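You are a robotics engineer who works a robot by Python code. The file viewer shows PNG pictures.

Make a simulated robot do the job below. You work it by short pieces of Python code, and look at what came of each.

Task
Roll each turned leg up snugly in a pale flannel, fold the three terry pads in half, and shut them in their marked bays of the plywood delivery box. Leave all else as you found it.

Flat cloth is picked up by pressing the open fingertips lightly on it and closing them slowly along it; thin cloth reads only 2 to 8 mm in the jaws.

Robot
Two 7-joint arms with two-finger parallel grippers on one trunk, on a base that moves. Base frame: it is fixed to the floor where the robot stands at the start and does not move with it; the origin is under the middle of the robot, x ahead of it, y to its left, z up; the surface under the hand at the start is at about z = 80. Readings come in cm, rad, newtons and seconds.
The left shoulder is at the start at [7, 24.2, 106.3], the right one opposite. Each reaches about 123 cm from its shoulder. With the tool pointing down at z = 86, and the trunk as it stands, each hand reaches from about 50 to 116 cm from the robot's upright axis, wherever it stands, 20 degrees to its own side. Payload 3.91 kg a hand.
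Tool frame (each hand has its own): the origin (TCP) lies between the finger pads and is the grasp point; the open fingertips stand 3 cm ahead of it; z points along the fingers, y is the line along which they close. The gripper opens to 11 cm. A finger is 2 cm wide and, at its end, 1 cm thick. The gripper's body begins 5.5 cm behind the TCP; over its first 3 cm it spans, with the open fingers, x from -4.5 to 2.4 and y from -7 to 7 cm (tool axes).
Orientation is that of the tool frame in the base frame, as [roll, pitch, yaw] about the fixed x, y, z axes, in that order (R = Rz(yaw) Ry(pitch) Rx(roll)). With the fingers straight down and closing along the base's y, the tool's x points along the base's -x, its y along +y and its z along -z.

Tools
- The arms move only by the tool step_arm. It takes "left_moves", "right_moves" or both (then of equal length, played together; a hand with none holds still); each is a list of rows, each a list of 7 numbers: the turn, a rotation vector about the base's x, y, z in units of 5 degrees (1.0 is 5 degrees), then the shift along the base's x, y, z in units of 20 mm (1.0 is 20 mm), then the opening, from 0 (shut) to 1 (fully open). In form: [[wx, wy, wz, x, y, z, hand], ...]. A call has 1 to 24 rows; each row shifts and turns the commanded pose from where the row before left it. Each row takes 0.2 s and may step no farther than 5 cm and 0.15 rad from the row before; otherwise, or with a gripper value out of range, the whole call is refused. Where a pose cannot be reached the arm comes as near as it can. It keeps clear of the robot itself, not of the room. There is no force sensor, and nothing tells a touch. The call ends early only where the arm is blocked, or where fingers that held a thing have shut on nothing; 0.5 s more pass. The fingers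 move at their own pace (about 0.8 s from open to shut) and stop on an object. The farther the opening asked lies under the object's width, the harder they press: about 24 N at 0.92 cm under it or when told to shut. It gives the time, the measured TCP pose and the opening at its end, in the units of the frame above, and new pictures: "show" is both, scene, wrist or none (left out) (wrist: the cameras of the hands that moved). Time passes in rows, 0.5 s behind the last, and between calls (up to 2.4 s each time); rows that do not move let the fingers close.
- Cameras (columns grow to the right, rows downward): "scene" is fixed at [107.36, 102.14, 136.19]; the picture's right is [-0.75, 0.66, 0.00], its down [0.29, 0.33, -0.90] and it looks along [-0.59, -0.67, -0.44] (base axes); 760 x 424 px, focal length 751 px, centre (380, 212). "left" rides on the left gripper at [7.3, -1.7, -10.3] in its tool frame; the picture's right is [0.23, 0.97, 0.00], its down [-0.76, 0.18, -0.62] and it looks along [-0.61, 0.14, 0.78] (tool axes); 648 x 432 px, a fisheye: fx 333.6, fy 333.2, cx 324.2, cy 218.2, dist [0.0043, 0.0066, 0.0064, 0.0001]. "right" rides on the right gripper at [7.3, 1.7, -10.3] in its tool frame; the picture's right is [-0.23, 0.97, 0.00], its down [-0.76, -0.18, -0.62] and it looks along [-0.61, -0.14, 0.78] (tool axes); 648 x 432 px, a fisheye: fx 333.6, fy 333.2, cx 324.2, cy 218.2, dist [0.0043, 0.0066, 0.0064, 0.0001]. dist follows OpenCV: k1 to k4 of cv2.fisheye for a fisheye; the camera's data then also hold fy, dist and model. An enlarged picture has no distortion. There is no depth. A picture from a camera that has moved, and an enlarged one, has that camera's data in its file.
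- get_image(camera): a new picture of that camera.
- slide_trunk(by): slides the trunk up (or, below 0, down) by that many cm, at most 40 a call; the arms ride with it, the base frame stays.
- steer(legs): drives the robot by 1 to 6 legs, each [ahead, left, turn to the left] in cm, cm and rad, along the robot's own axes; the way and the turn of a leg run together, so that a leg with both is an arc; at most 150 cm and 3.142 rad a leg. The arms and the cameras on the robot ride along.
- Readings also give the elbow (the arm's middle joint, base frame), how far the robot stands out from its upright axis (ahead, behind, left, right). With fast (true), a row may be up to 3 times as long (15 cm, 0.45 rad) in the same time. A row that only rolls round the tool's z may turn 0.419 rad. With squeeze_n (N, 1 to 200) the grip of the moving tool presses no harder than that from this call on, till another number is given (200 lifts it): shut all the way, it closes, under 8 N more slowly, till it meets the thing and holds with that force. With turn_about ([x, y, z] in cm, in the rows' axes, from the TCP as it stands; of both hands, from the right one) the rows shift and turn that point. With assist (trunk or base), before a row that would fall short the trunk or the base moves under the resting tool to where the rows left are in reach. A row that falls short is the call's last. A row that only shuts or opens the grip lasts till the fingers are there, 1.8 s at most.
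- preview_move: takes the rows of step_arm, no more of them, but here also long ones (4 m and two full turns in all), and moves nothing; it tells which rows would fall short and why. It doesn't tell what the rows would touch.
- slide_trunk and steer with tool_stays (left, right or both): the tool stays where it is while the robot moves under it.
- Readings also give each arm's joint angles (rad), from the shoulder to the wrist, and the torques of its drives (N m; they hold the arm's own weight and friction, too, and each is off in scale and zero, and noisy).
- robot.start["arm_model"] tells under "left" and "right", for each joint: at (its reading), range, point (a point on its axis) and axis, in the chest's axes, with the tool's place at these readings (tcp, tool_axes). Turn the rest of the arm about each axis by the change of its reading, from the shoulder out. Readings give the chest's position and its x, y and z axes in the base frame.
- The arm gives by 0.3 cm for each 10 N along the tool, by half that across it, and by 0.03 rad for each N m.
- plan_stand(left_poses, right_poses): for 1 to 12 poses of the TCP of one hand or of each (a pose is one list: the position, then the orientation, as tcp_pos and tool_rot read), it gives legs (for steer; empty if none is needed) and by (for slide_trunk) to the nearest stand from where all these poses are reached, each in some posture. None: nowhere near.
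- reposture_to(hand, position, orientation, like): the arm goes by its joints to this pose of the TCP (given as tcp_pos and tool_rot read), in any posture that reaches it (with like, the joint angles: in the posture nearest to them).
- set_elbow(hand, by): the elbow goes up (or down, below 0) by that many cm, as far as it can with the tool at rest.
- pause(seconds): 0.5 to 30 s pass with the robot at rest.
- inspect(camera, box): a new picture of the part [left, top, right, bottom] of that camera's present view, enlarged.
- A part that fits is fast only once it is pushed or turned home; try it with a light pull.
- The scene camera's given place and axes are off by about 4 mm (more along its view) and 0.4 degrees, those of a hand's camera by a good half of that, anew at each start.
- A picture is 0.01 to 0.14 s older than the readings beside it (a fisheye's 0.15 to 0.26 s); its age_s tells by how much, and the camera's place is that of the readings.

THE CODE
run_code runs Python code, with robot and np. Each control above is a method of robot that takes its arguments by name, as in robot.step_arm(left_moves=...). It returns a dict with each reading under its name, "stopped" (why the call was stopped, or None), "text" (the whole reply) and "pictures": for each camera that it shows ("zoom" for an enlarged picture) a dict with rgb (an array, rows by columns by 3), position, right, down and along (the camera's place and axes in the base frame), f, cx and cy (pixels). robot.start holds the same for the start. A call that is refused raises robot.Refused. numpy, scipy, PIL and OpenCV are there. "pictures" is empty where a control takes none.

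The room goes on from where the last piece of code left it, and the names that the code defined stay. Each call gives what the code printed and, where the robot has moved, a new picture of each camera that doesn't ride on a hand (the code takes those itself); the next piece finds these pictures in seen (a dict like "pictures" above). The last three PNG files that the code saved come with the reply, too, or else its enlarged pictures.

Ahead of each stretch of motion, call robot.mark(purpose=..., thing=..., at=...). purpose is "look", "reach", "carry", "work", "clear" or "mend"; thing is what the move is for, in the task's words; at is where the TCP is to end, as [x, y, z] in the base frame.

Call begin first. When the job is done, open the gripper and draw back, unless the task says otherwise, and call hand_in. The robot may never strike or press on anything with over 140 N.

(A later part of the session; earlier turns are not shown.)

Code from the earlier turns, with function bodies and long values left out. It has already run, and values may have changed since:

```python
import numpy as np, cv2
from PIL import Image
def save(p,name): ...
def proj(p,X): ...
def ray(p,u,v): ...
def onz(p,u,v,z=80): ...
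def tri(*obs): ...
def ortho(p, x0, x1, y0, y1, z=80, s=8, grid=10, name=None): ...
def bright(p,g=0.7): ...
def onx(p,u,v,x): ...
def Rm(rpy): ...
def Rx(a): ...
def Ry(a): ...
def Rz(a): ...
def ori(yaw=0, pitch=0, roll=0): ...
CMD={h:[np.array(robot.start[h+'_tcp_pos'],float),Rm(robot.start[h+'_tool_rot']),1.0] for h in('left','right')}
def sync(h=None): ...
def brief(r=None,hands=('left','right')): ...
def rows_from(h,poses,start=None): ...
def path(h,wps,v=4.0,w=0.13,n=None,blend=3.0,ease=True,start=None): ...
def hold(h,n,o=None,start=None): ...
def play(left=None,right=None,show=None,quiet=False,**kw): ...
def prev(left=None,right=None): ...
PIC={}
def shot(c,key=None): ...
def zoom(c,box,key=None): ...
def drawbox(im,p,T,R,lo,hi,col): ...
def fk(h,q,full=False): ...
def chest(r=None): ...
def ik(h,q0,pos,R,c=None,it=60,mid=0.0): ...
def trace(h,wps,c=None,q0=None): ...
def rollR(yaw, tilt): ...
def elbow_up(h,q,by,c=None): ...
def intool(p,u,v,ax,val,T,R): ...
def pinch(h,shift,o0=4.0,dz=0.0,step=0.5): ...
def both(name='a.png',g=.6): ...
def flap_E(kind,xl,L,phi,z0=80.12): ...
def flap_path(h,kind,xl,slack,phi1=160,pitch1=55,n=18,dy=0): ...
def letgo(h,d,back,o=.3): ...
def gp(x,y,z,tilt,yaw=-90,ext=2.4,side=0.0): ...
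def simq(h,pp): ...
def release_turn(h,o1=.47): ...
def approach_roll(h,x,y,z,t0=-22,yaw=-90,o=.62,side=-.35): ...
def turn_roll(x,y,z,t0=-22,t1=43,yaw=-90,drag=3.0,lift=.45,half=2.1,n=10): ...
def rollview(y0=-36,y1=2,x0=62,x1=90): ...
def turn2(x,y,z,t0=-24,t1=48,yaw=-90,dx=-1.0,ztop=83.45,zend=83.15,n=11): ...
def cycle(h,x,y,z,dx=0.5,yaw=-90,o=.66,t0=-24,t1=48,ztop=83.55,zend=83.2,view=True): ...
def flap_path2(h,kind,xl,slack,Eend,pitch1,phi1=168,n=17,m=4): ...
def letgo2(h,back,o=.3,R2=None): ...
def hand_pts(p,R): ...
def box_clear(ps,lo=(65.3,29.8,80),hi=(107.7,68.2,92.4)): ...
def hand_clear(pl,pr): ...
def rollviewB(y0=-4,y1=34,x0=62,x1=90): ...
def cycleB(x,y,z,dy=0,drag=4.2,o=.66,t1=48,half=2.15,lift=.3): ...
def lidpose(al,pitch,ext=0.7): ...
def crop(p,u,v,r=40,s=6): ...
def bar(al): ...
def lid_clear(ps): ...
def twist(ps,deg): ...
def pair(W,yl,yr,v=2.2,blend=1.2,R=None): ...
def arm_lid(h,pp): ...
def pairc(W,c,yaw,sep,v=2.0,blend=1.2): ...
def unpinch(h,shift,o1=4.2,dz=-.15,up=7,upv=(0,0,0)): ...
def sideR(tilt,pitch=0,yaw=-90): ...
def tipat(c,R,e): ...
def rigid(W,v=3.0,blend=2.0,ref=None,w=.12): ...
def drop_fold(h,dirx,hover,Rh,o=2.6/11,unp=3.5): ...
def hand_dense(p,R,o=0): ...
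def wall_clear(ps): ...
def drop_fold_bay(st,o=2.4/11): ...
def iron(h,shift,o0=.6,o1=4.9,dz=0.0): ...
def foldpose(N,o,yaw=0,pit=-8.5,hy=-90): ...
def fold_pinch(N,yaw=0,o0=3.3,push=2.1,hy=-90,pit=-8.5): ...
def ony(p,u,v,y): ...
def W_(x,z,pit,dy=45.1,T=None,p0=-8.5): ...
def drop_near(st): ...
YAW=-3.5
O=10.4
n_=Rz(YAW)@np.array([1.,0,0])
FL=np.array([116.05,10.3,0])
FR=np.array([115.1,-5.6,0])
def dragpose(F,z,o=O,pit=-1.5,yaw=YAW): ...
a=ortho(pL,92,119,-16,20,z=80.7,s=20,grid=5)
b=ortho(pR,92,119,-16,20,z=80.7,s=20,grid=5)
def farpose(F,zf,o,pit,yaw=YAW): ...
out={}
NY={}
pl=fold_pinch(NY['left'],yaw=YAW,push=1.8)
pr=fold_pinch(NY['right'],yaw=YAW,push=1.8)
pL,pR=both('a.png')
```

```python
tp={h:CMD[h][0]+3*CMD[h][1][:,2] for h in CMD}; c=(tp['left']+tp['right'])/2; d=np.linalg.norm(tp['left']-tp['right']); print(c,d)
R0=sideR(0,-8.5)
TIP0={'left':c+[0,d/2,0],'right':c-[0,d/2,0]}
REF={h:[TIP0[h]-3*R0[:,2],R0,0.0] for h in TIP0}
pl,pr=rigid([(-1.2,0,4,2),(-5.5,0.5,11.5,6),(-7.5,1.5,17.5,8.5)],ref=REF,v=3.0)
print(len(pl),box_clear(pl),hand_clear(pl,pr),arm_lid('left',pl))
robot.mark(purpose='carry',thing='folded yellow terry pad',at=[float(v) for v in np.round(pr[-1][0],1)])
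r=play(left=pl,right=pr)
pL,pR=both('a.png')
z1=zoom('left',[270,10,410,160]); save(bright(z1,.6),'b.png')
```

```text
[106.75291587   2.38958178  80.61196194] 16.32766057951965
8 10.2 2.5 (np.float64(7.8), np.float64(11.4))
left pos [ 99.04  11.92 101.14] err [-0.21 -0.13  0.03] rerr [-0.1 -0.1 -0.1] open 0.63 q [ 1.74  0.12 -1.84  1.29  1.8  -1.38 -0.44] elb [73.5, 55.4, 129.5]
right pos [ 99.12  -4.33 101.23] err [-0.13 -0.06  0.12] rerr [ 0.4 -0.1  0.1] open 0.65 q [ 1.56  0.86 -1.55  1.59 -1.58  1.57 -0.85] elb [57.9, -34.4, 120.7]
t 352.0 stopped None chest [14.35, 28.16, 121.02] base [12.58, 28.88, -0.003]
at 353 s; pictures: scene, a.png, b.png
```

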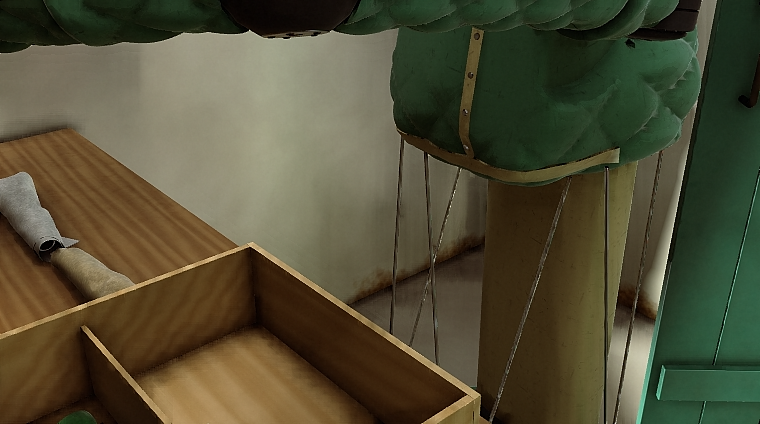

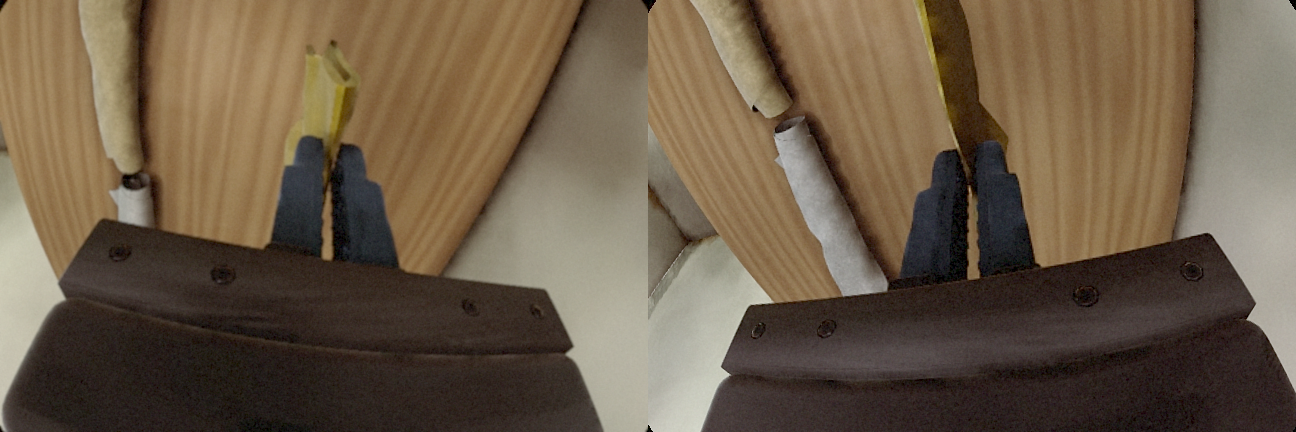

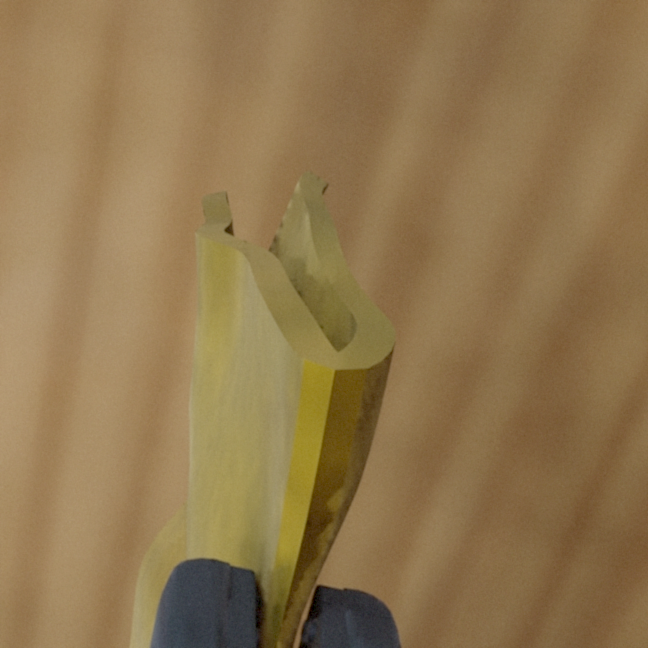

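```python
z1=zoom('left',[255,90,355,200]); save(bright(z1,.6),'a.png')
z2=zoom('right',[270,60,390,190]); save(bright(z2,.5),'b.png')
for nm,z,u,v in(('L',z1,185,400),('R',z2,490,400)):
    print(nm,z['position'],np.round(ray(z,u,v),3))
print(onz(pL,285,160,86.5),onz(pL,290,128,86.5),onz(pR,1008-648,140,86.5),onz(pR,982-648,105,86.5))
```

```text
L [ 97.43  19.17 111.42] [-0.026 -0.481 -0.876]
R [100.87   2.83 111.52] [ 0.031 -0.421 -0.906]
[97.29  5.19 86.5 ] [97.19  8.21 86.5 ] [101.11  -9.    86.5 ] [99.68 -5.57 86.5 ]
at 355 s; pictures: a.png, b.png
```

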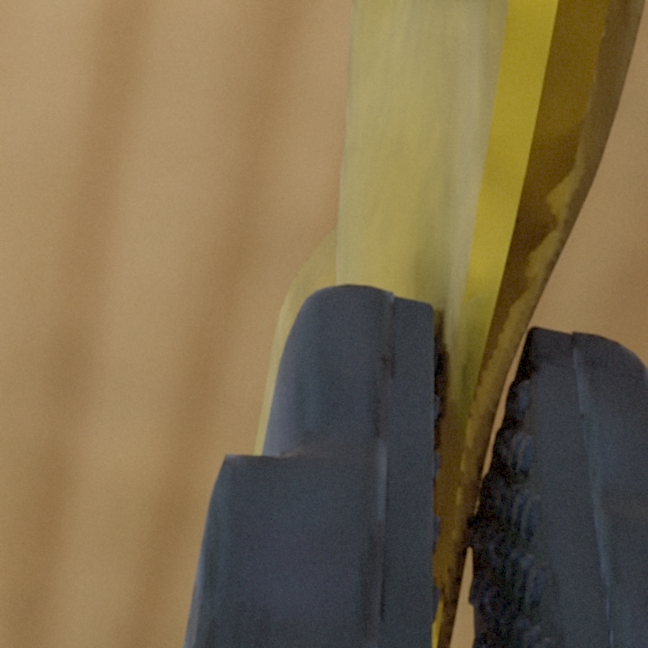

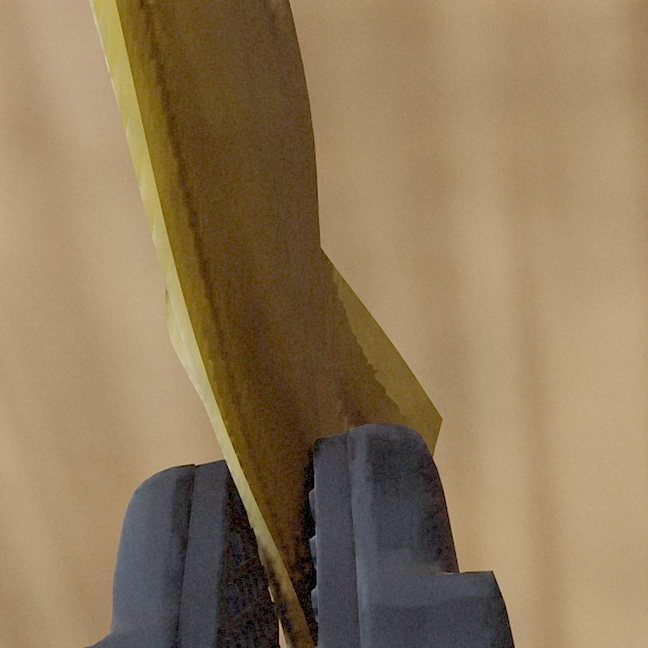

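```python
DY=47.1
def Wy(x,z,pit,dy=DY): return W_(x,z,pit,dy=dy,T=TIP0)
Wc=[Wy(97.5,106.8,3,dy=10),Wy(97.5,107.8,7,dy=25),Wy(99.3,107.3,12,dy=45),Wy(101.6,100.3,19),Wy(102.2,96.6,20)]
pl,pr=rigid(Wc,ref=REF,v=3.6,blend=3)
print(len(pl),wall_clear(pl),lid_clear(pl),lid_clear(pr),hand_clear(pl,pr),arm_lid('left',pl),arm_lid('right',pr))
assert min(lid_clear(pl),lid_clear(pr))>1.3
r=robot.preview_move(left_moves=rows_from('left',pl),right_moves=rows_from('right',pr)); print(r['text'])
assert 'every row' in r['text']
robot.mark(purpose='carry',thing='folded yellow terry pad',at=[float(v) for v in np.round(pr[-1][0],1)])
r=play(left=pl,right=pr)
pL,pR=both('a.png')
```

```text
18 {'front': 29.4, 'back': 6.4, 'right': 15.5, 'left': 9.5, 'div': 13.8} 1.8 1.8 2.5 (np.float64(9.7), np.float64(20.0)) (np.float64(9.7), np.float64(20.0))
every row is in reach
left pos [101.08  57.54  99.38] err [-0.09 -0.11 -0.04] rerr [-0.2  0.1 -0.1] open 0.61 q [ 1.8   0.85 -1.95  1.72  1.4  -1.12 -0.64] elb [57.7, 91.0, 128.7]
right pos [101.07  41.18  99.43] err [-0.1  -0.15  0.01] rerr [ 0.1 -0.2  0. ] open 0.44 q [ 1.57  0.24 -1.62  1.48 -1.92  1.4  -0.3 ] elb [73.3, -5.1, 120.7]
t 360.5 stopped None chest [14.36, 28.91, 121.08] base [12.58, 28.88, -0.003]
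at 361 s; pictures: scene, a.png
```

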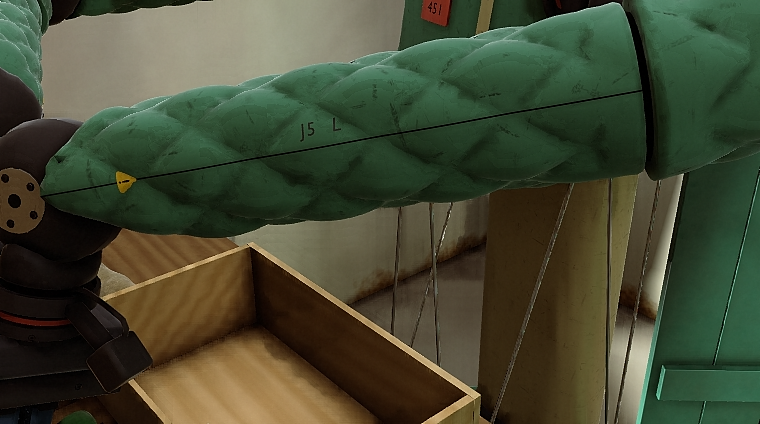

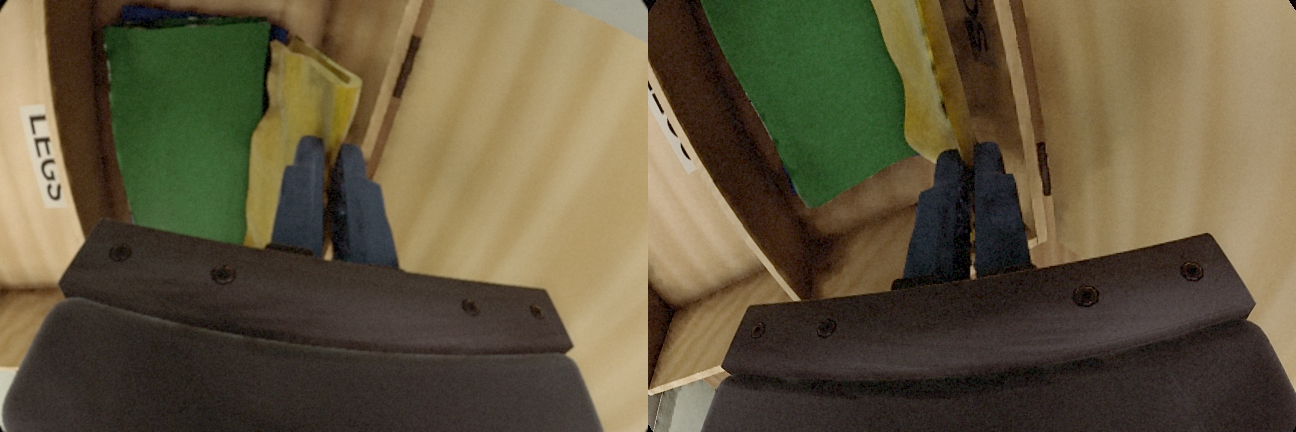

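```python
print(onz(pL,272,45,84),onz(pL,246,200,84),onz(pR,905-648,135,84),onz(pR,880-648,20,84))
Wl=[Wy(102.8,95.0,23),Wy(100.2,92.3,16),Wy(96.0,88.2,6),Wy(93.0,85.0,0),Wy(92.2,84.3,-2)]
pl,pr=rigid(Wl,ref=REF,v=1.8,blend=1.0,w=.09)
print(len(pl),wall_clear(pl),wall_clear(pr),lid_clear(pl),lid_clear(pr))
assert lid_clear(pl)>1.3 and lid_clear(pr)>1.3
robot.mark(purpose='carry',thing='folded yellow terry pad',at=[float(v) for v in np.round(pr[-1][0],1)])
r=play(left=pl,right=pr)
pL,pR=both('a.png')
z1=zoom('left',[290,40,450,200]); save(bright(z1,.5),'b.png')
```

```text
[101.93  60.18  84.  ] [101.66  45.78  84.  ] [100.3   39.07  84.  ] [101.32  48.39  84.  ]
10 {'front': 20.2, 'back': 4.7, 'right': 22.2, 'left': 4.4, 'div': 2.8} {'front': 20.2, 'back': 4.7, 'right': 5.9, 'left': 17.0, 'div': 2.8} 1.5 1.5
left pos [92.09 57.59 87.24] err [-0.21 -0.06 -0.06] rerr [-0.5 -0.3 -0.1] open 0.61 q [ 1.69  0.84 -2.    1.74  1.61 -1.23 -0.71] elb [58.4, 91.0, 124.2]
right pos [92.18 41.28 87.36] err [-0.12 -0.05  0.06] rerr [-0.1 -0.   0. ] open 0.42 q [ 1.41  0.24 -1.62  1.48 -1.69  1.48 -0.32] elb [72.7, -5.0, 112.6]
t 363.4 stopped None chest [14.31, 28.91, 121.09] base [12.58, 28.88, -0.003]
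at 363 s; pictures: scene, a.png, b.png
```

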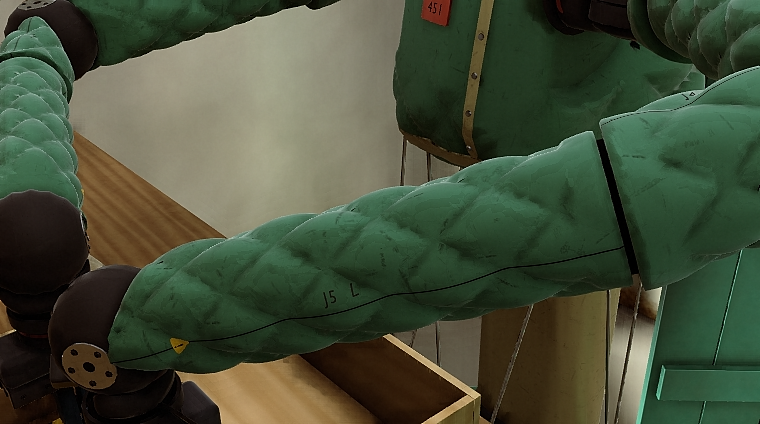

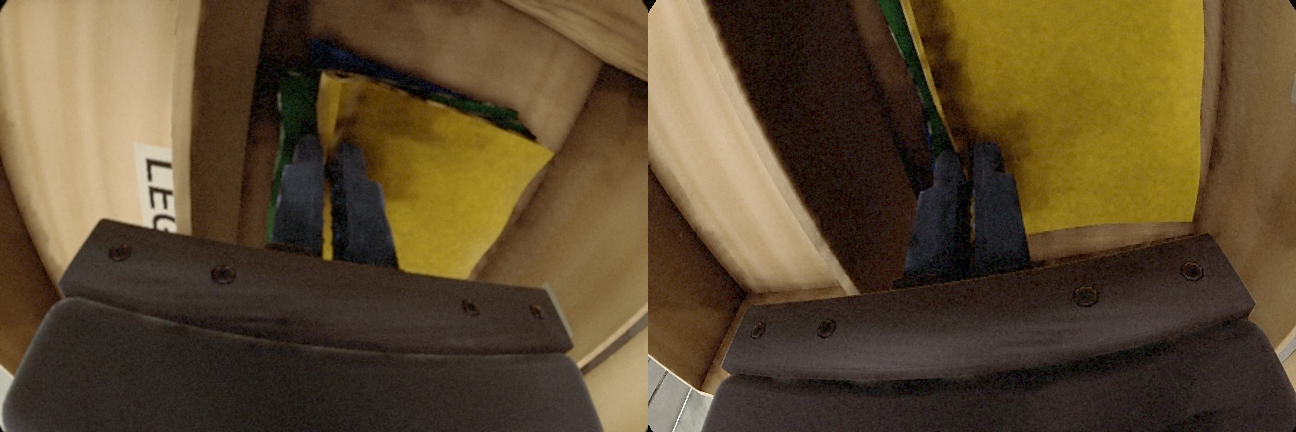

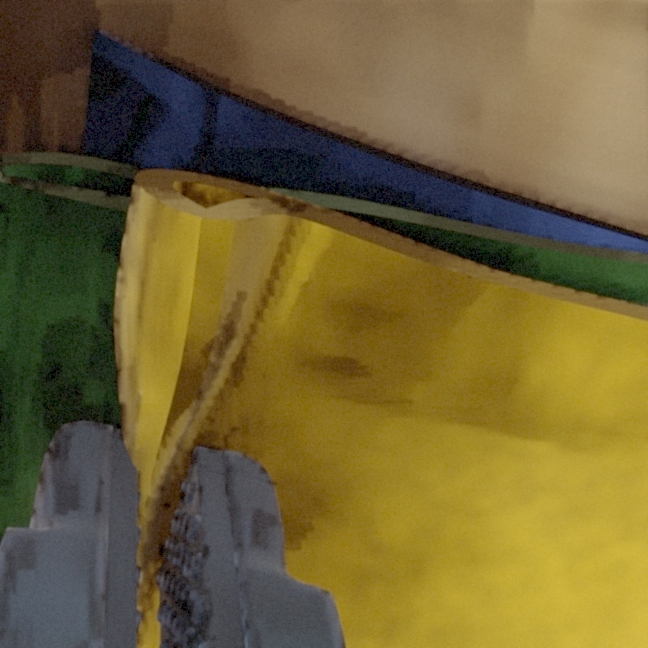

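```python
def drop_near(st):
    p,R,_=st; tip=p+3*R[:,2]; ps=[]
    for dx,dz,pit,g in [(-.5,-.2,0,0.0),(-.7,-.3,-1,1.5/11),(-1.0,-.3,-2,1.8/11),(-1.4,-.2,-4,1.8/11),(-1.7,.3,-6,1.8/11),(-1.8,1.6,-7,1.8/11),(-1.5,3.8,-7,1.8/11)]:
        Q=Ry(-pit)@R; ps.append((tip+[dx,0,dz]-3*Q[:,2],Q,g))
    return ps
out={}
for h in('left','right'):
    ps=drop_near(CMD[h]); e=ps[-1]
    ps+=path(h,[(e[0]+[.8,0,5],Ry(-4)@e[1],.25),(e[0]+[1.5,-2,10.5],Ry(-10)@e[1],.5)],start=e,n=4,blend=2)
    out[h]=ps
pl,pr=out['left'],out['right']
print(wall_clear(pl),wall_clear(pr),lid_clear(pl),hand_clear(pl,pr))
assert wall_clear(pl)['div']>=.4
robot.mark(purpose='clear',thing='folded yellow terry pad',at=[float(v) for v in np.round(pr[-1][0],1)])
r=play(left=pl,right=pr)
pL,pR=both('a.png')
z1=zoom('left',[265,0,465,150]); z2=zoom('right',[260,0,480,160])
Image.fromarray(np.hstack([bright(z1,.5)['rgb'],bright(z2,.5)['rgb']])).save('b.png')
```

```text
{'front': 19.5, 'back': 8.6, 'right': 22.2, 'left': 3.9, 'div': 0.4} {'front': 19.5, 'back': 8.6, 'right': 5.9, 'left': 16.8, 'div': 0.4} 9.3 2.5
left pos [ 92.48  55.5  101.56] err [-0.19 -0.15 -0.  ] rerr [-0.2 -0.1 -0.2] open 5.54 q [ 1.85  0.85 -1.94  1.79  1.7  -1.36 -0.68] elb [57.1, 91.2, 130.4]
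right pos [ 92.59  39.17 101.62] err [-0.08 -0.16  0.06] rerr [0.1 0.2 0. ] open 5.46 q [ 1.56  0.29 -1.54  1.57 -1.61  1.58 -0.3 ] elb [72.8, -7.8, 120.6]
t 366.7 stopped None chest [14.32, 28.88, 121.09] base [12.58, 28.88, -0.003]
at 367 s; pictures: scene, a.png, b.png
```

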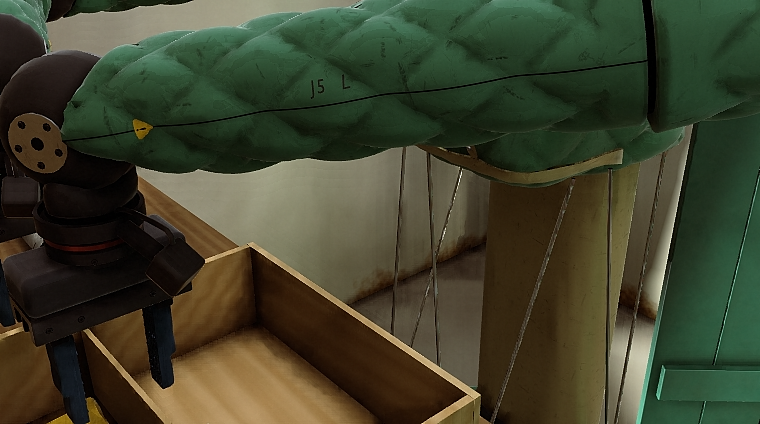

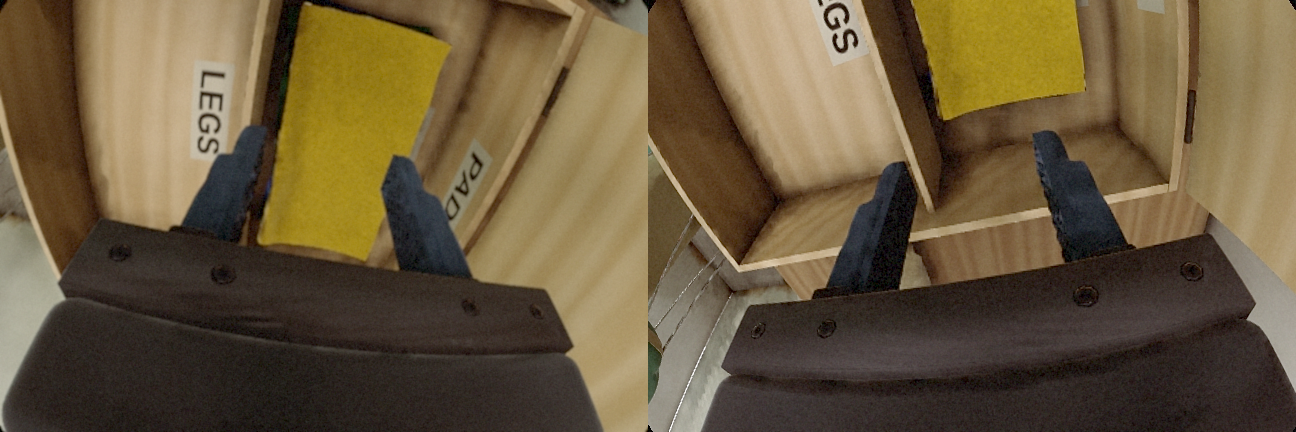

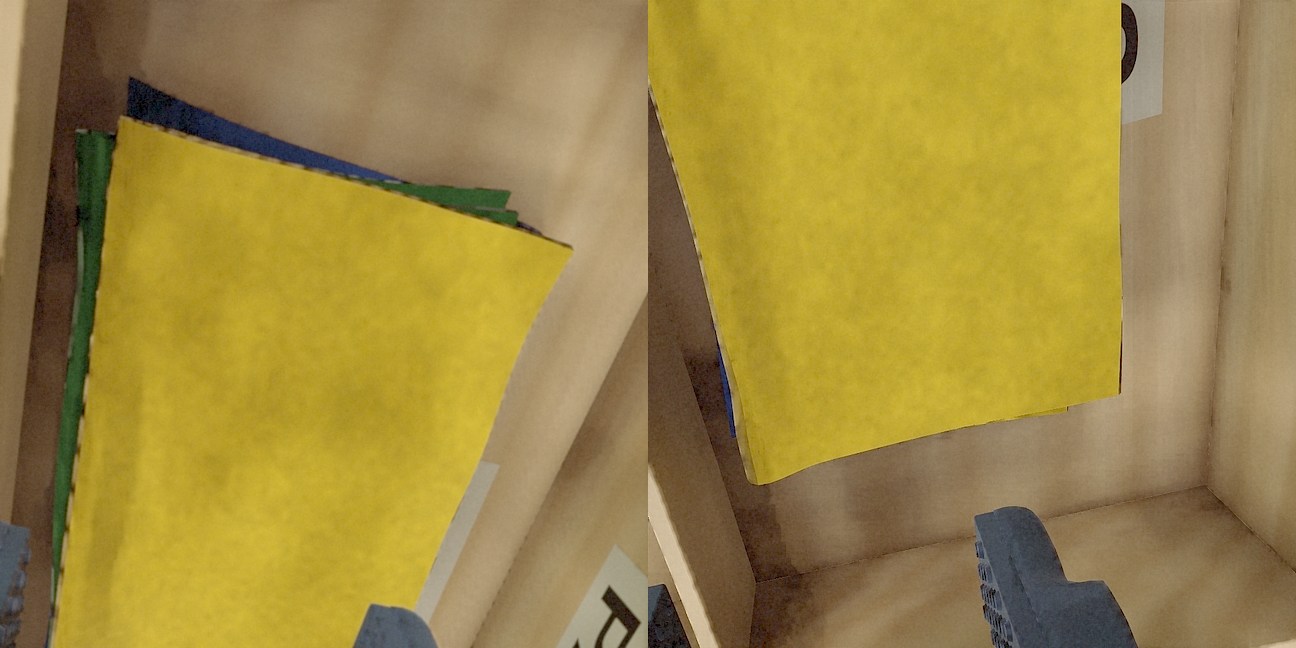

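```python
for nm,z,pts in(('L',z1,[(120,117),(573,246),(516,211),(511,191),(130,78),(78,130)]),('R',z2,[(757-648,484),(1120-648,393),(1068-648,409)])):
    print(nm,[tuple(onz(z,u,v,83.0)[:2]) for u,v in pts])
z3=zoom('right',[370,60,460,130]); z4=zoom('left',[390,10,470,80])
Image.fromarray(np.hstack([bright(z3,.5)['rgb'],bright(z4,.5)['rgb']])).save('a.png')
a=ortho(pL,84,110,28,70,z=83,s=16,grid=5); b=ortho(pR,84,110,28,70,z=83,s=16,grid=5)
Image.fromarray(np.vstack([bright({'rgb':a},.6)['rgb'],bright({'rgb':b},.6)['rgb']])).save('b.png')
```

```text
L [(np.float64(89.8), np.float64(61.53)), (np.float64(102.95), np.float64(61.5)), (np.float64(100.97), np.float64(61.92)), (np.float64(100.62), np.float64(62.32)), (np.float64(89.91), np.float64(62.37)), (np.float64(88.77), np.float64(61.01))]
R [(np.float64(89.4), np.float64(35.89)), (np.float64(102.79), np.float64(36.09)), (np.float64(100.97), np.float64(35.96))]
at 367 s; pictures: a.png, b.png
```

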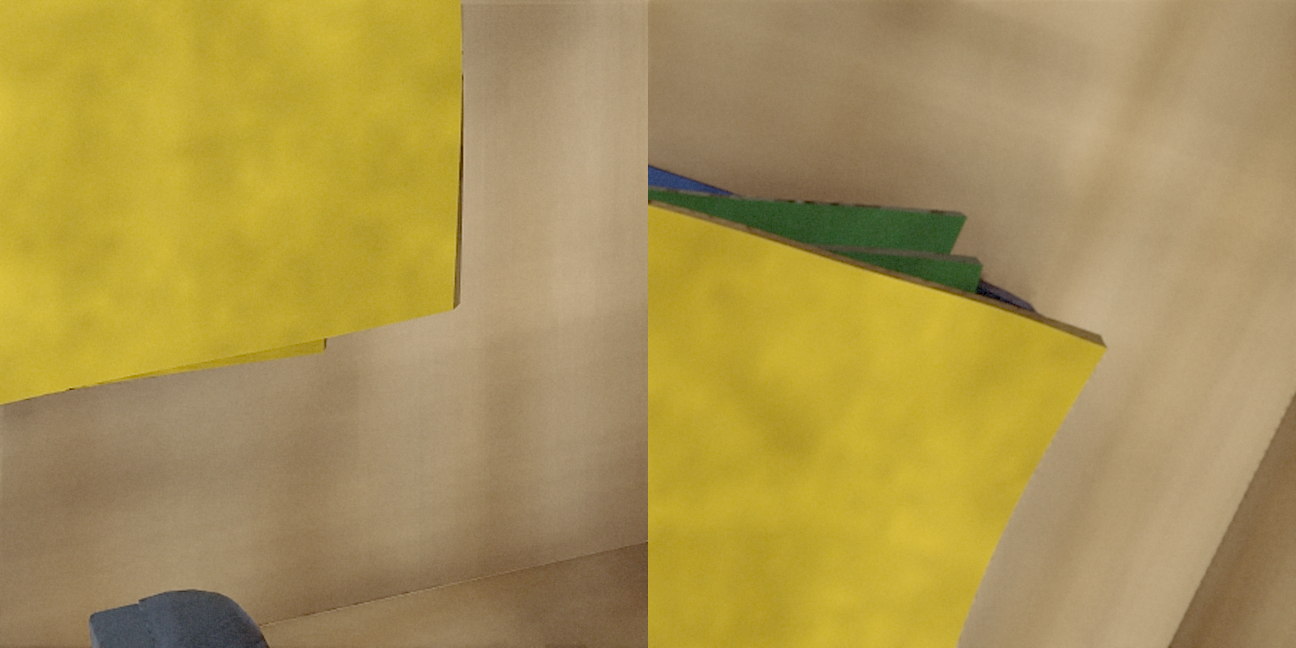

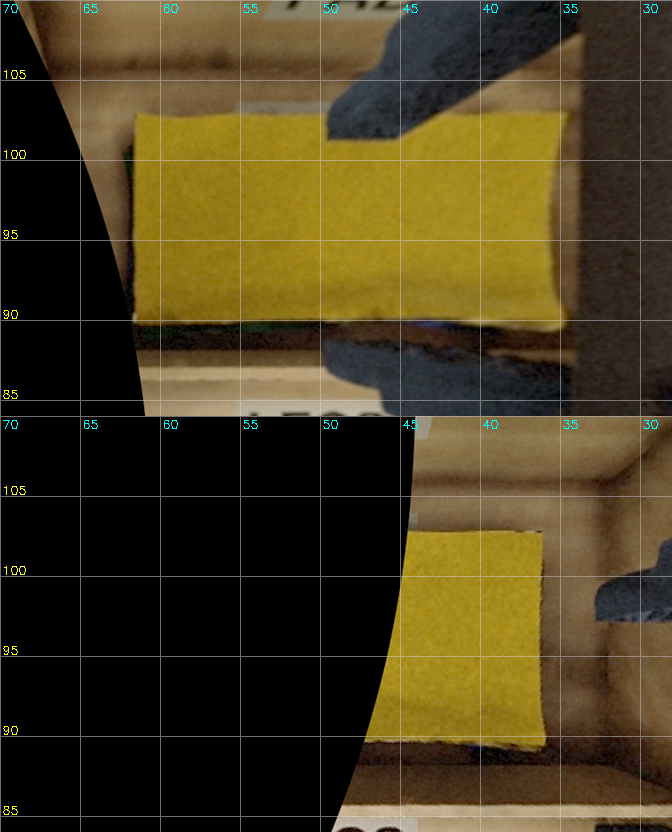

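```python
gB=gp(78.5,14.1,82.4,0,ext=10.5); gA=gp(78.7,-18.1,82.4,-16,ext=10.5)
pr=path('right',[((87,15,101.5),rollR(-90,-5),.6),((82.5,-12,98),rollR(-90,-13),.66),(gA[0],gA[1],.66)],v=4.4,blend=4)
pl=path('left',[((87,36,101.8),rollR(-90,0),.6),((80,17,100),rollR(-90,0),.66),(gB[0],gB[1],.66)],n=len(pr),v=4.4,blend=3)
print(len(pl),wall_clear(pl),wall_clear(pr),hand_clear(pl,pr),lid_clear(pl))
r=robot.preview_move(left_moves=rows_from('left',pl),right_moves=rows_from('right',pr)); print(r['text'])
simq('left',pl); simq('right',pr)
```

```text
15 {'front': 14.3, 'back': 12.8, 'right': 6.5, 'left': 13.9, 'div': 8.4} {'front': 20.7, 'back': 12.8, 'right': 6.7, 'left': 28.0, 'div': 8.7} 3.0 10.6
every row is in reach
left q [ 1.72  0.23 -1.91  1.81  1.64 -1.24 -0.02] elbow [ 74.  61. 128.] min [ 59.  61. 128.] max [ 74.  90. 132.] wrist [ 78.  14. 112.] e 0.00
right q [ 1.44  1.17 -1.6   1.8  -1.49  1.67 -0.94] elbow [ 45. -44. 118.] min [ 45. -44. 118.] max [ 73.  -9. 120.] wrist [ 87. -18. 111.] e 0.00
at 367 s; pictures: scene
```

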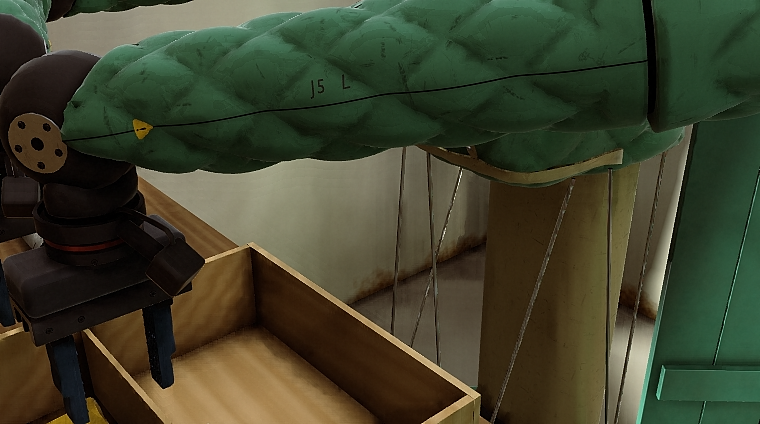

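```python
robot.mark(purpose='reach',thing='rolled legs',at=[float(v) for v in np.round(pl[-1][0],1)])
r=play(left=pl,right=pr)
pL,pR=both('a.png')
a=ortho(pL,66,92,-8,36,z=82.4,s=16,grid=5); b=ortho(pR,66,92,-40,4,z=82.4,s=16,grid=5)
Image.fromarray(np.hstack([bright({'rgb':a},.8)['rgb'],bright({'rgb':b},.8)['rgb']])).save('b.png')
```

```text
left pos [78.36 13.89 92.82] err [-0.14 -0.21 -0.08] rerr [-0.1 -0.2 -0.2] open 7.14 q [ 1.73  0.23 -1.91  1.83  1.64 -1.23 -0.01] elb [73.0, 61.7, 128.5]
right pos [ 81.58 -18.18  92.51] err [-0.01 -0.08  0.02] rerr [ 0.2 -0.1 -0.1] open 7.1 q [ 1.44  1.18 -1.58  1.81 -1.49  1.67 -0.93] elb [43.7, -44.3, 117.9]
t 370.9 stopped None chest [14.14, 28.09, 121.11] base [12.58, 28.87, -0.003]
at 371 s; pictures: scene, a.png, b.png
```

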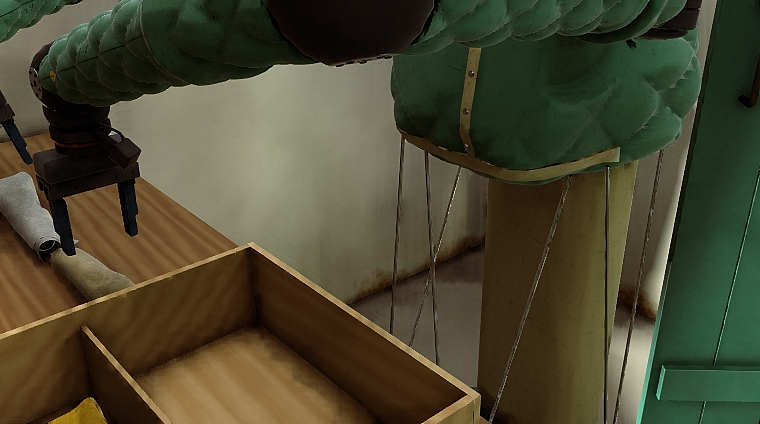

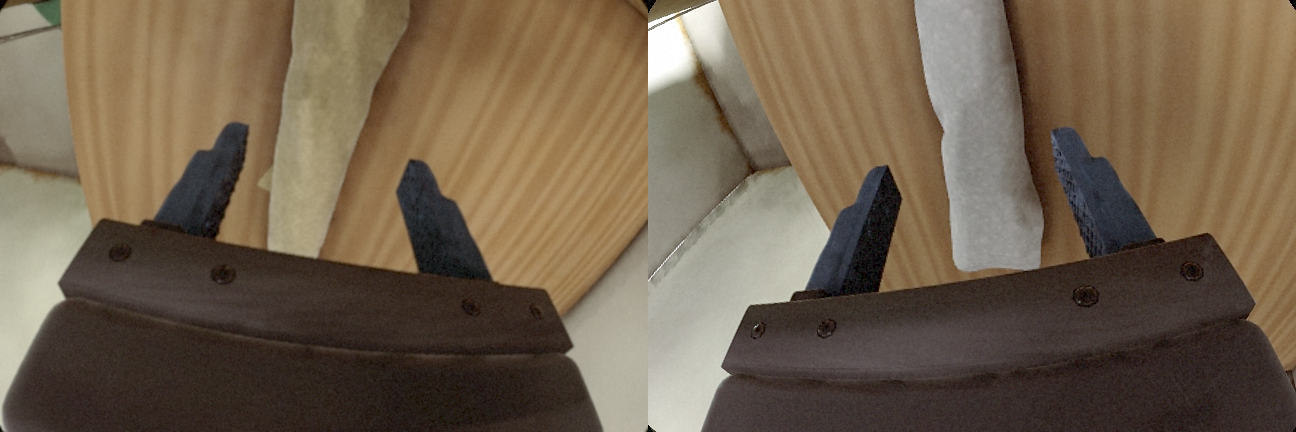

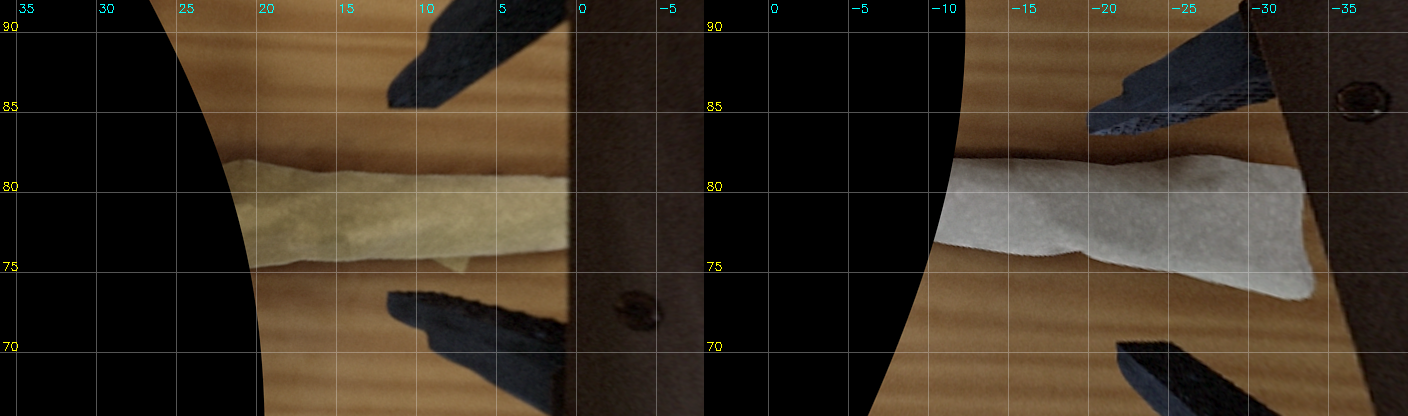

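```python
def gq(x,y,z,tilt,psi=0,ext=2.0,side=0.0,o=0.0):
    R=Rz(psi)@rollR(-90,tilt); n=Rz(psi)@Ry(-tilt)@np.array([1.,0,0])
    return (np.array([x,y,z],float)-ext*R[:,2]+side*n,R,o)
def grab(h,x,y,z,t,psi):
    ps=path(h,[gq(x,y,z,t,psi,ext=6.5,side=-.15,o=.66),gq(x,y,z,t,psi,ext=2.5,side=-.15,o=.66)],v=2.2,w=.08,blend=1.2,n=5)
    return ps+[gq(x,y,z,t,psi,ext=2.3,o=.5),gq(x,y,z,t,psi,ext=2.05,o=.46),gq(x,y,z,t,psi,ext=2.0,o=0),gq(x,y,z,t,psi,ext=2.0,o=0),gq(x,y,z,t,psi,ext=2.0,o=0)]
pl=grab('left',78.6,14.4,82.4,-10,0); pr=grab('right',78.9,-18.1,82.4,-18,-4)
for ps in(pl,pr): print([round(hand_dense(p,R,max(o,.4))[:,2].min(),2) for p,R,o in ps])
print(wall_clear(pl))
assert min(hand_dense(p,R,max(o,.4))[:,2].min() for p,R,o in pl+pr)>80.1
robot.mark(purpose='reach',thing='rolled legs',at=[float(v) for v in np.round(pl[-1][0],1)])
r=play(left=pl,right=pr)
pL,pR=both('a.png')
```

```text
[np.float64(88.67), np.float64(86.46), np.float64(84.26), np.float64(82.1), np.float64(81.13), np.float64(81.06), np.float64(80.85), np.float64(80.86), np.float64(80.86), np.float64(80.86)]
[np.float64(87.23), np.float64(85.22), np.float64(83.28), np.float64(81.39), np.float64(80.54), np.float64(80.58), np.float64(80.41), np.float64(80.46), np.float64(80.46), np.float64(80.46)]
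{'front': 12.9, 'back': 23.5, 'right': 6.5, 'left': 43.3, 'div': 7.7}
left pos [78.8  14.3  84.33] err [-0.15 -0.1  -0.04] rerr [-0.2 -0.2 -0.1] open 4.24 q [ 1.6   0.22 -1.93  1.71  1.72 -1.23 -0.14] elb [73.6, 61.1, 121.3]
right pos [ 79.39 -18.27  84.33] err [-0.13 -0.13  0.03] rerr [0.2 0.2 0. ] open 4.16 q [ 1.35  1.18 -1.64  1.8  -1.52  1.57 -0.88] elb [43.3, -44.3, 115.7]
t 374.1 stopped None chest [14.14, 28.08, 121.07] base [12.58, 28.88, -0.003]
at 374 s; pictures: scene, a.png
```

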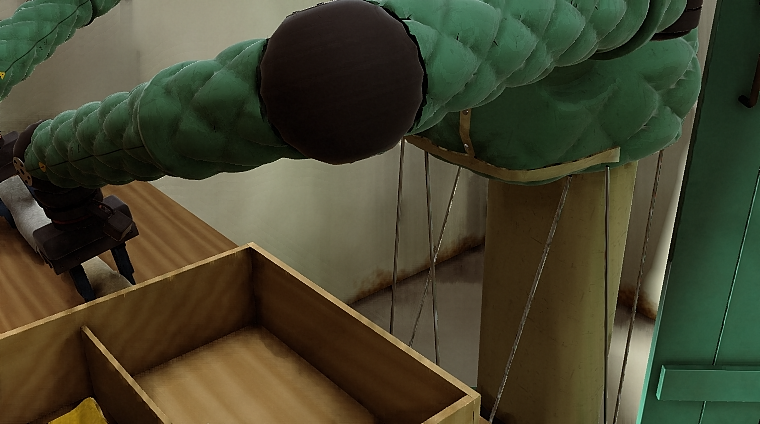

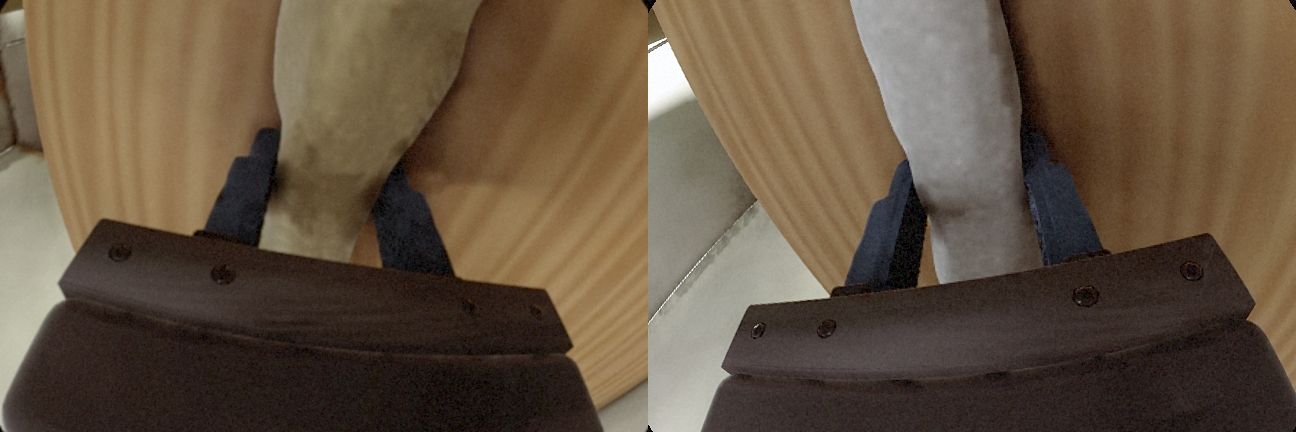

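```python
pl=path('left',[gq(78.4,13.9,86,-11),gq(77,13.9,98,-16)],v=2.4,blend=1.5)
robot.mark(purpose='carry',thing='leg rolled in beige flannel',at=[float(v) for v in np.round(pl[-1][0],1)])
r=play(left=pl)
pL=shot('left','L'); save(bright(pL,.7),'a.png')
z=zoom('scene',[20,80,260,300]); save(bright(z,.7),'b.png')
```

```text
left pos [77.39 13.75 99.87] err [-0.16 -0.15 -0.05] rerr [-0.3 -0.3 -0.2] open 4.24 q [ 1.73  0.25 -1.79  1.75  1.96 -1.39 -0.16] elb [72.8, 62.6, 128.7]
t 376.2 stopped None chest [14.13, 28.08, 121.07] base [12.58, 28.88, -0.003]
at 376 s; pictures: scene, a.png, b.png
```

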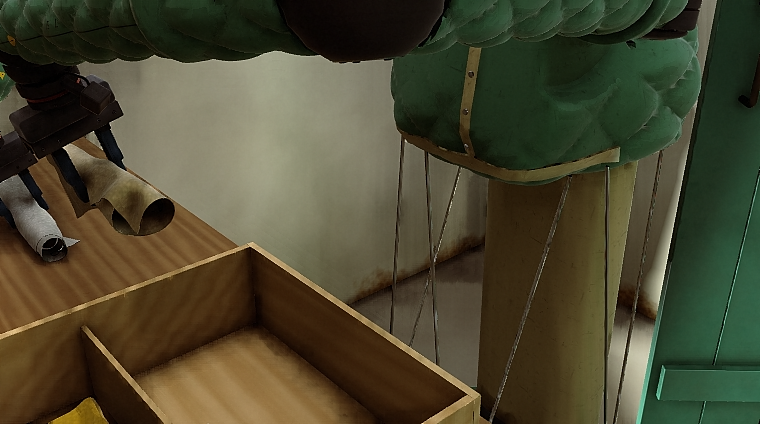

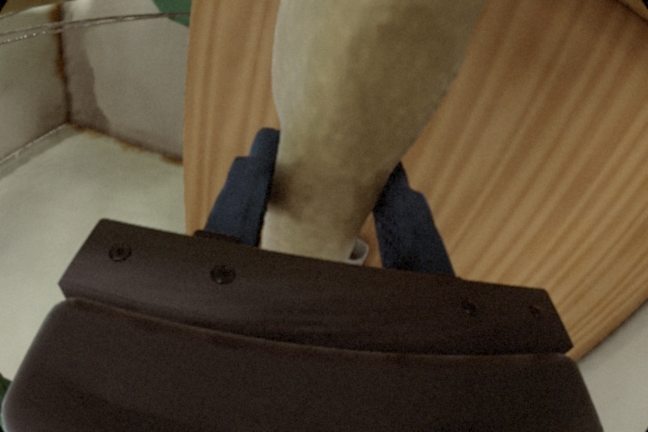

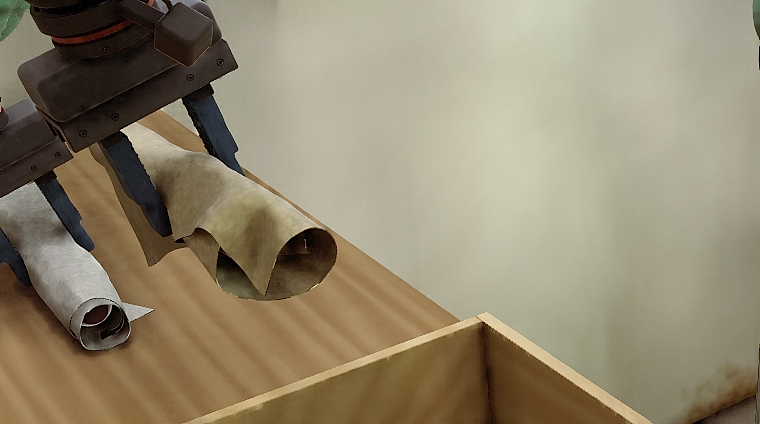

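```python
z=zoom('scene',[40,130,190,250]); save(bright(z,.55),'a.png'); PIC['zBair']=z
z2=zoom('scene',[0,170,100,280]); save(bright(z2,.55),'b.png')
def onx(p,u,v,x):
    d=ray(p,u,v); t=(x-p['position'][0])/d[0]
    return np.round(p['position']+t*d,2)
print(z['rgb'].shape)
```

```text
(424, 760, 3)
at 376 s; pictures: a.png, b.png
```

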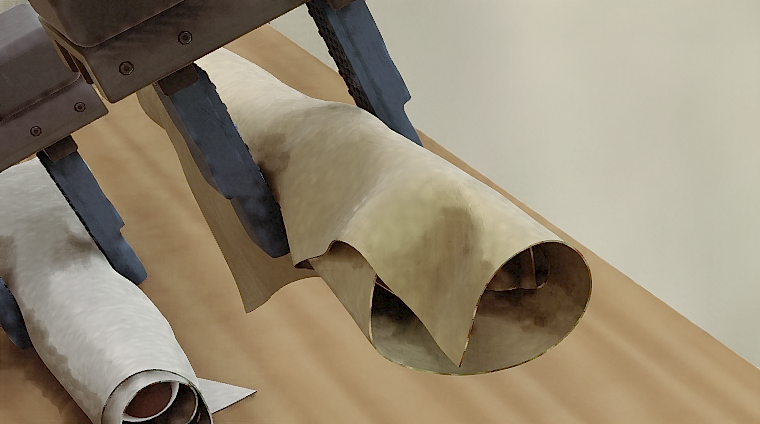

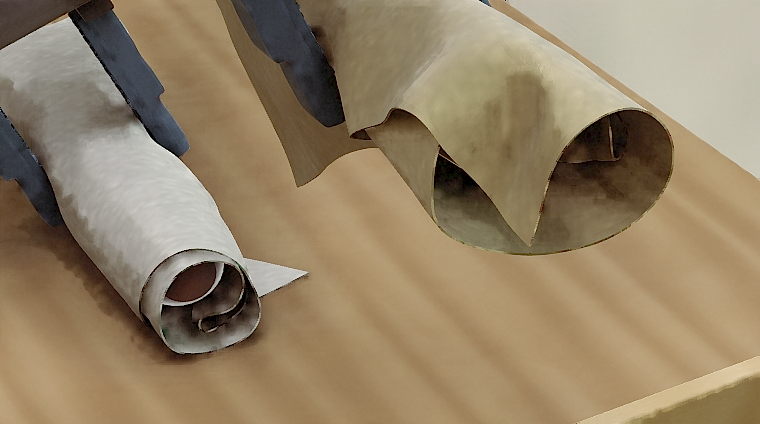

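```python
print('end top',onx(z,548,241,76.8),'near',onx(z,592,290,73.8),'tail corner block',onx(z,460,366,80.0),onx(z,460,366,79.0),'foot corner',onx(z,247,313,79.2),onx(z,247,313,78.2),'foot end',onx(z,150,100,79))
print('end bottom',ony(z,480,375,28.5),ony(z,548,241,28.5),ony(z,592,290,28.5),ony(z,372,330,28.5),ony(z,460,366,28.5))
YB=49.2
W=[gq(75.5,16,100.5,-17),gq(74,30,101.5,-18),gq(73.5,46,100.5,-18),gq(73.8,YB,94,-18),gq(74.5,YB,88.5,-18)]
pl=path('left',W,v=3.6,blend=3)
W2=[gq(76.5,YB,85.6,-13),gq(79.5,YB,84.0,-5),gq(81.6,YB,83.25,3)]
pl2=path('left',W2,v=1.6,w=.08,blend=1.0,start=pl[-1])
print(len(pl),wall_clear([(p,R,.39) for p,R,o in pl]),len(pl2),wall_clear([(p,R,.39) for p,R,o in pl2]),wall_clear([(pl2[-1][0],pl2[-1][1],.52)]))
simq('left',pl+pl2); r=prev(pl+pl2)
```

```text
end top [ 76.8   31.66 101.58] near [73.8  27.66 97.44] tail corner block [80.   31.34 98.25] [79.   28.75 96.87] foot corner [79.2   9.39 91.43] [78.2   6.09 89.84] foot end [79.    2.24 97.74]
end bottom [78.31 28.5  96.2 ] [ 75.43  28.5  100.03] [74.18 28.5  97.87] [81.44 28.5  98.88] [78.9  28.5  96.73]
14 {'front': 4.9, 'back': 23.5, 'right': 7.7, 'left': 10.5, 'div': 5.9} 7 {'front': 5.6, 'back': 19.4, 'right': 13.7, 'left': 8.8, 'div': 1.2} {'front': 8.8, 'back': 19.4, 'right': 13.7, 'left': 8.8, 'div': 1.2}
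left q [ 1.62  0.86 -1.98  2.    1.39 -1.2  -0.39] elbow [ 58.  91. 122.] min [ 57.  63. 122.] max [ 73.  92. 130.] wrist [ 81.  49. 104.] e 0.00
every row is in reach
at 376 s; pictures: scene
```

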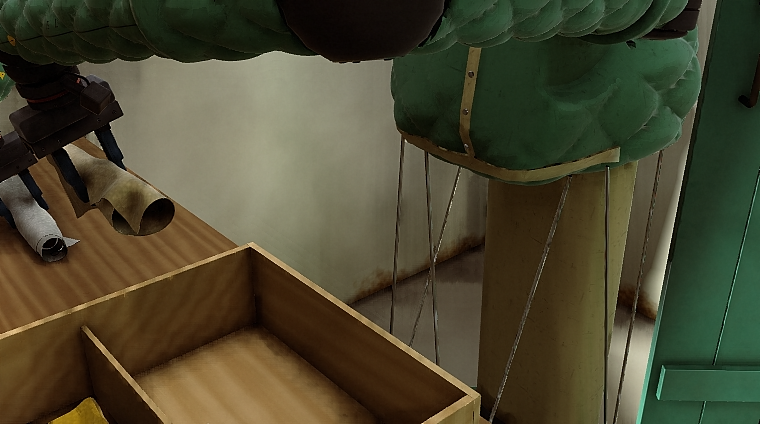

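```python
YB=49.1
W=[gq(75.8,17,101,-17),gq(74.5,30,102,-18),gq(73.8,46,101.5,-18),gq(73.8,YB,96,-18),gq(74.2,YB,90.5,-18)]
pl=path('left',W,v=3.4,blend=2.5)
for p,R,_ in pl: print(np.round(p+2*R[:,2],1),end=' ')
robot.mark(purpose='carry',thing='leg rolled in beige flannel',at=[float(v) for v in np.round(pl[-1][0],1)])
r=play(left=pl)
pL=shot('left','L'); save(bright(pL,.7),'a.png')
```

```text
[76.5 15.1 99.2] [ 75.8  17.7 100.8] [ 75.4  20.8 101.3] [ 75.1  24.  101.5] [ 74.8  27.2 101.8] [ 74.5  30.4 101.9] [ 74.3  33.7 101.9] [ 74.2  36.9 101.8] [ 74.1  40.2 101.7] [ 73.9  43.4 101.6] [ 73.8  46.1 100.6] [73.8 47.9 98.1] [73.9 48.9 95.1] [74.1 49.1 92. ] [74.2 49.1 90.5] left pos [74.66 49.01 92.32] err [-0.16 -0.09 -0.08] rerr [-0.1 -0.1  0. ] open 4.24 q [ 1.68  0.87 -1.92  2.05  1.8  -1.43 -0.46] elb [57.3, 92.0, 124.3]
t 379.8 stopped None chest [14.05, 28.41, 121.26] base [12.58, 28.88, -0.003]
at 380 s; pictures: scene, a.png
```

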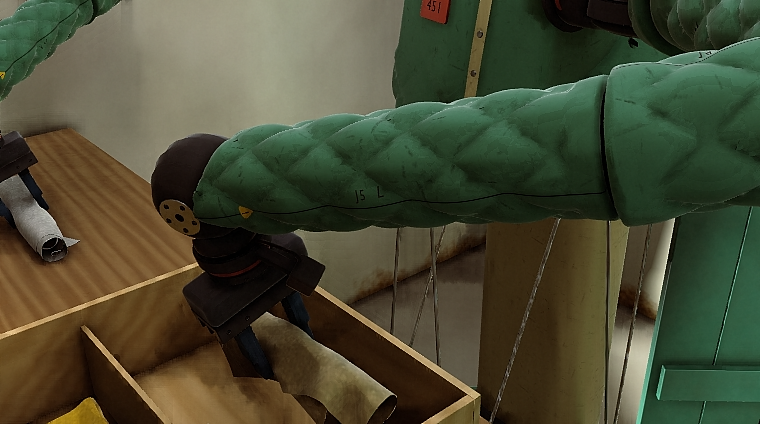

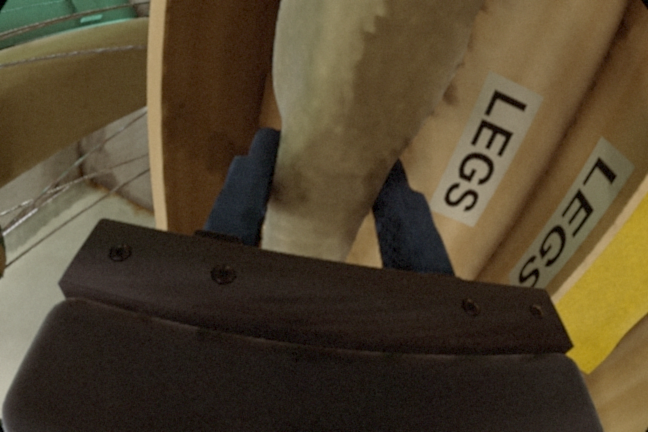

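```python
z=zoom('scene',[200,290,440,424]); save(bright(z,.55),'b.png')
s=shot('scene'); print('end',onx(s,397,400,71.2),onx(s,385,396,73))
W2=[gq(74.8,YB,88.2,-18),gq(76.8,YB,85.6,-13),gq(79.6,YB,84.0,-5),gq(81.6,YB,83.2,3)]
pl=path('left',W2,v=1.7,w=.08,blend=1.0)
robot.mark(purpose='carry',thing='leg rolled in beige flannel',at=[float(v) for v in np.round(pl[-1][0],1)])
r=play(left=pl)
pL=shot('left','L'); save(bright(pL,.7),'a.png')
```

```text
end [71.2  63.17 90.92] [73.   63.56 92.63]
left pos [81.39 48.95 85.21] err [-0.11 -0.15  0.01] rerr [-0.4 -0.2 -0.3] open 4.24 q [ 1.62  0.86 -1.96  2.02  1.38 -1.21 -0.38] elb [58.1, 91.3, 121.5]
t 382.5 stopped None chest [14.04, 28.4, 121.03] base [12.58, 28.88, -0.003]
at 383 s; pictures: scene, b.png, a.png
```

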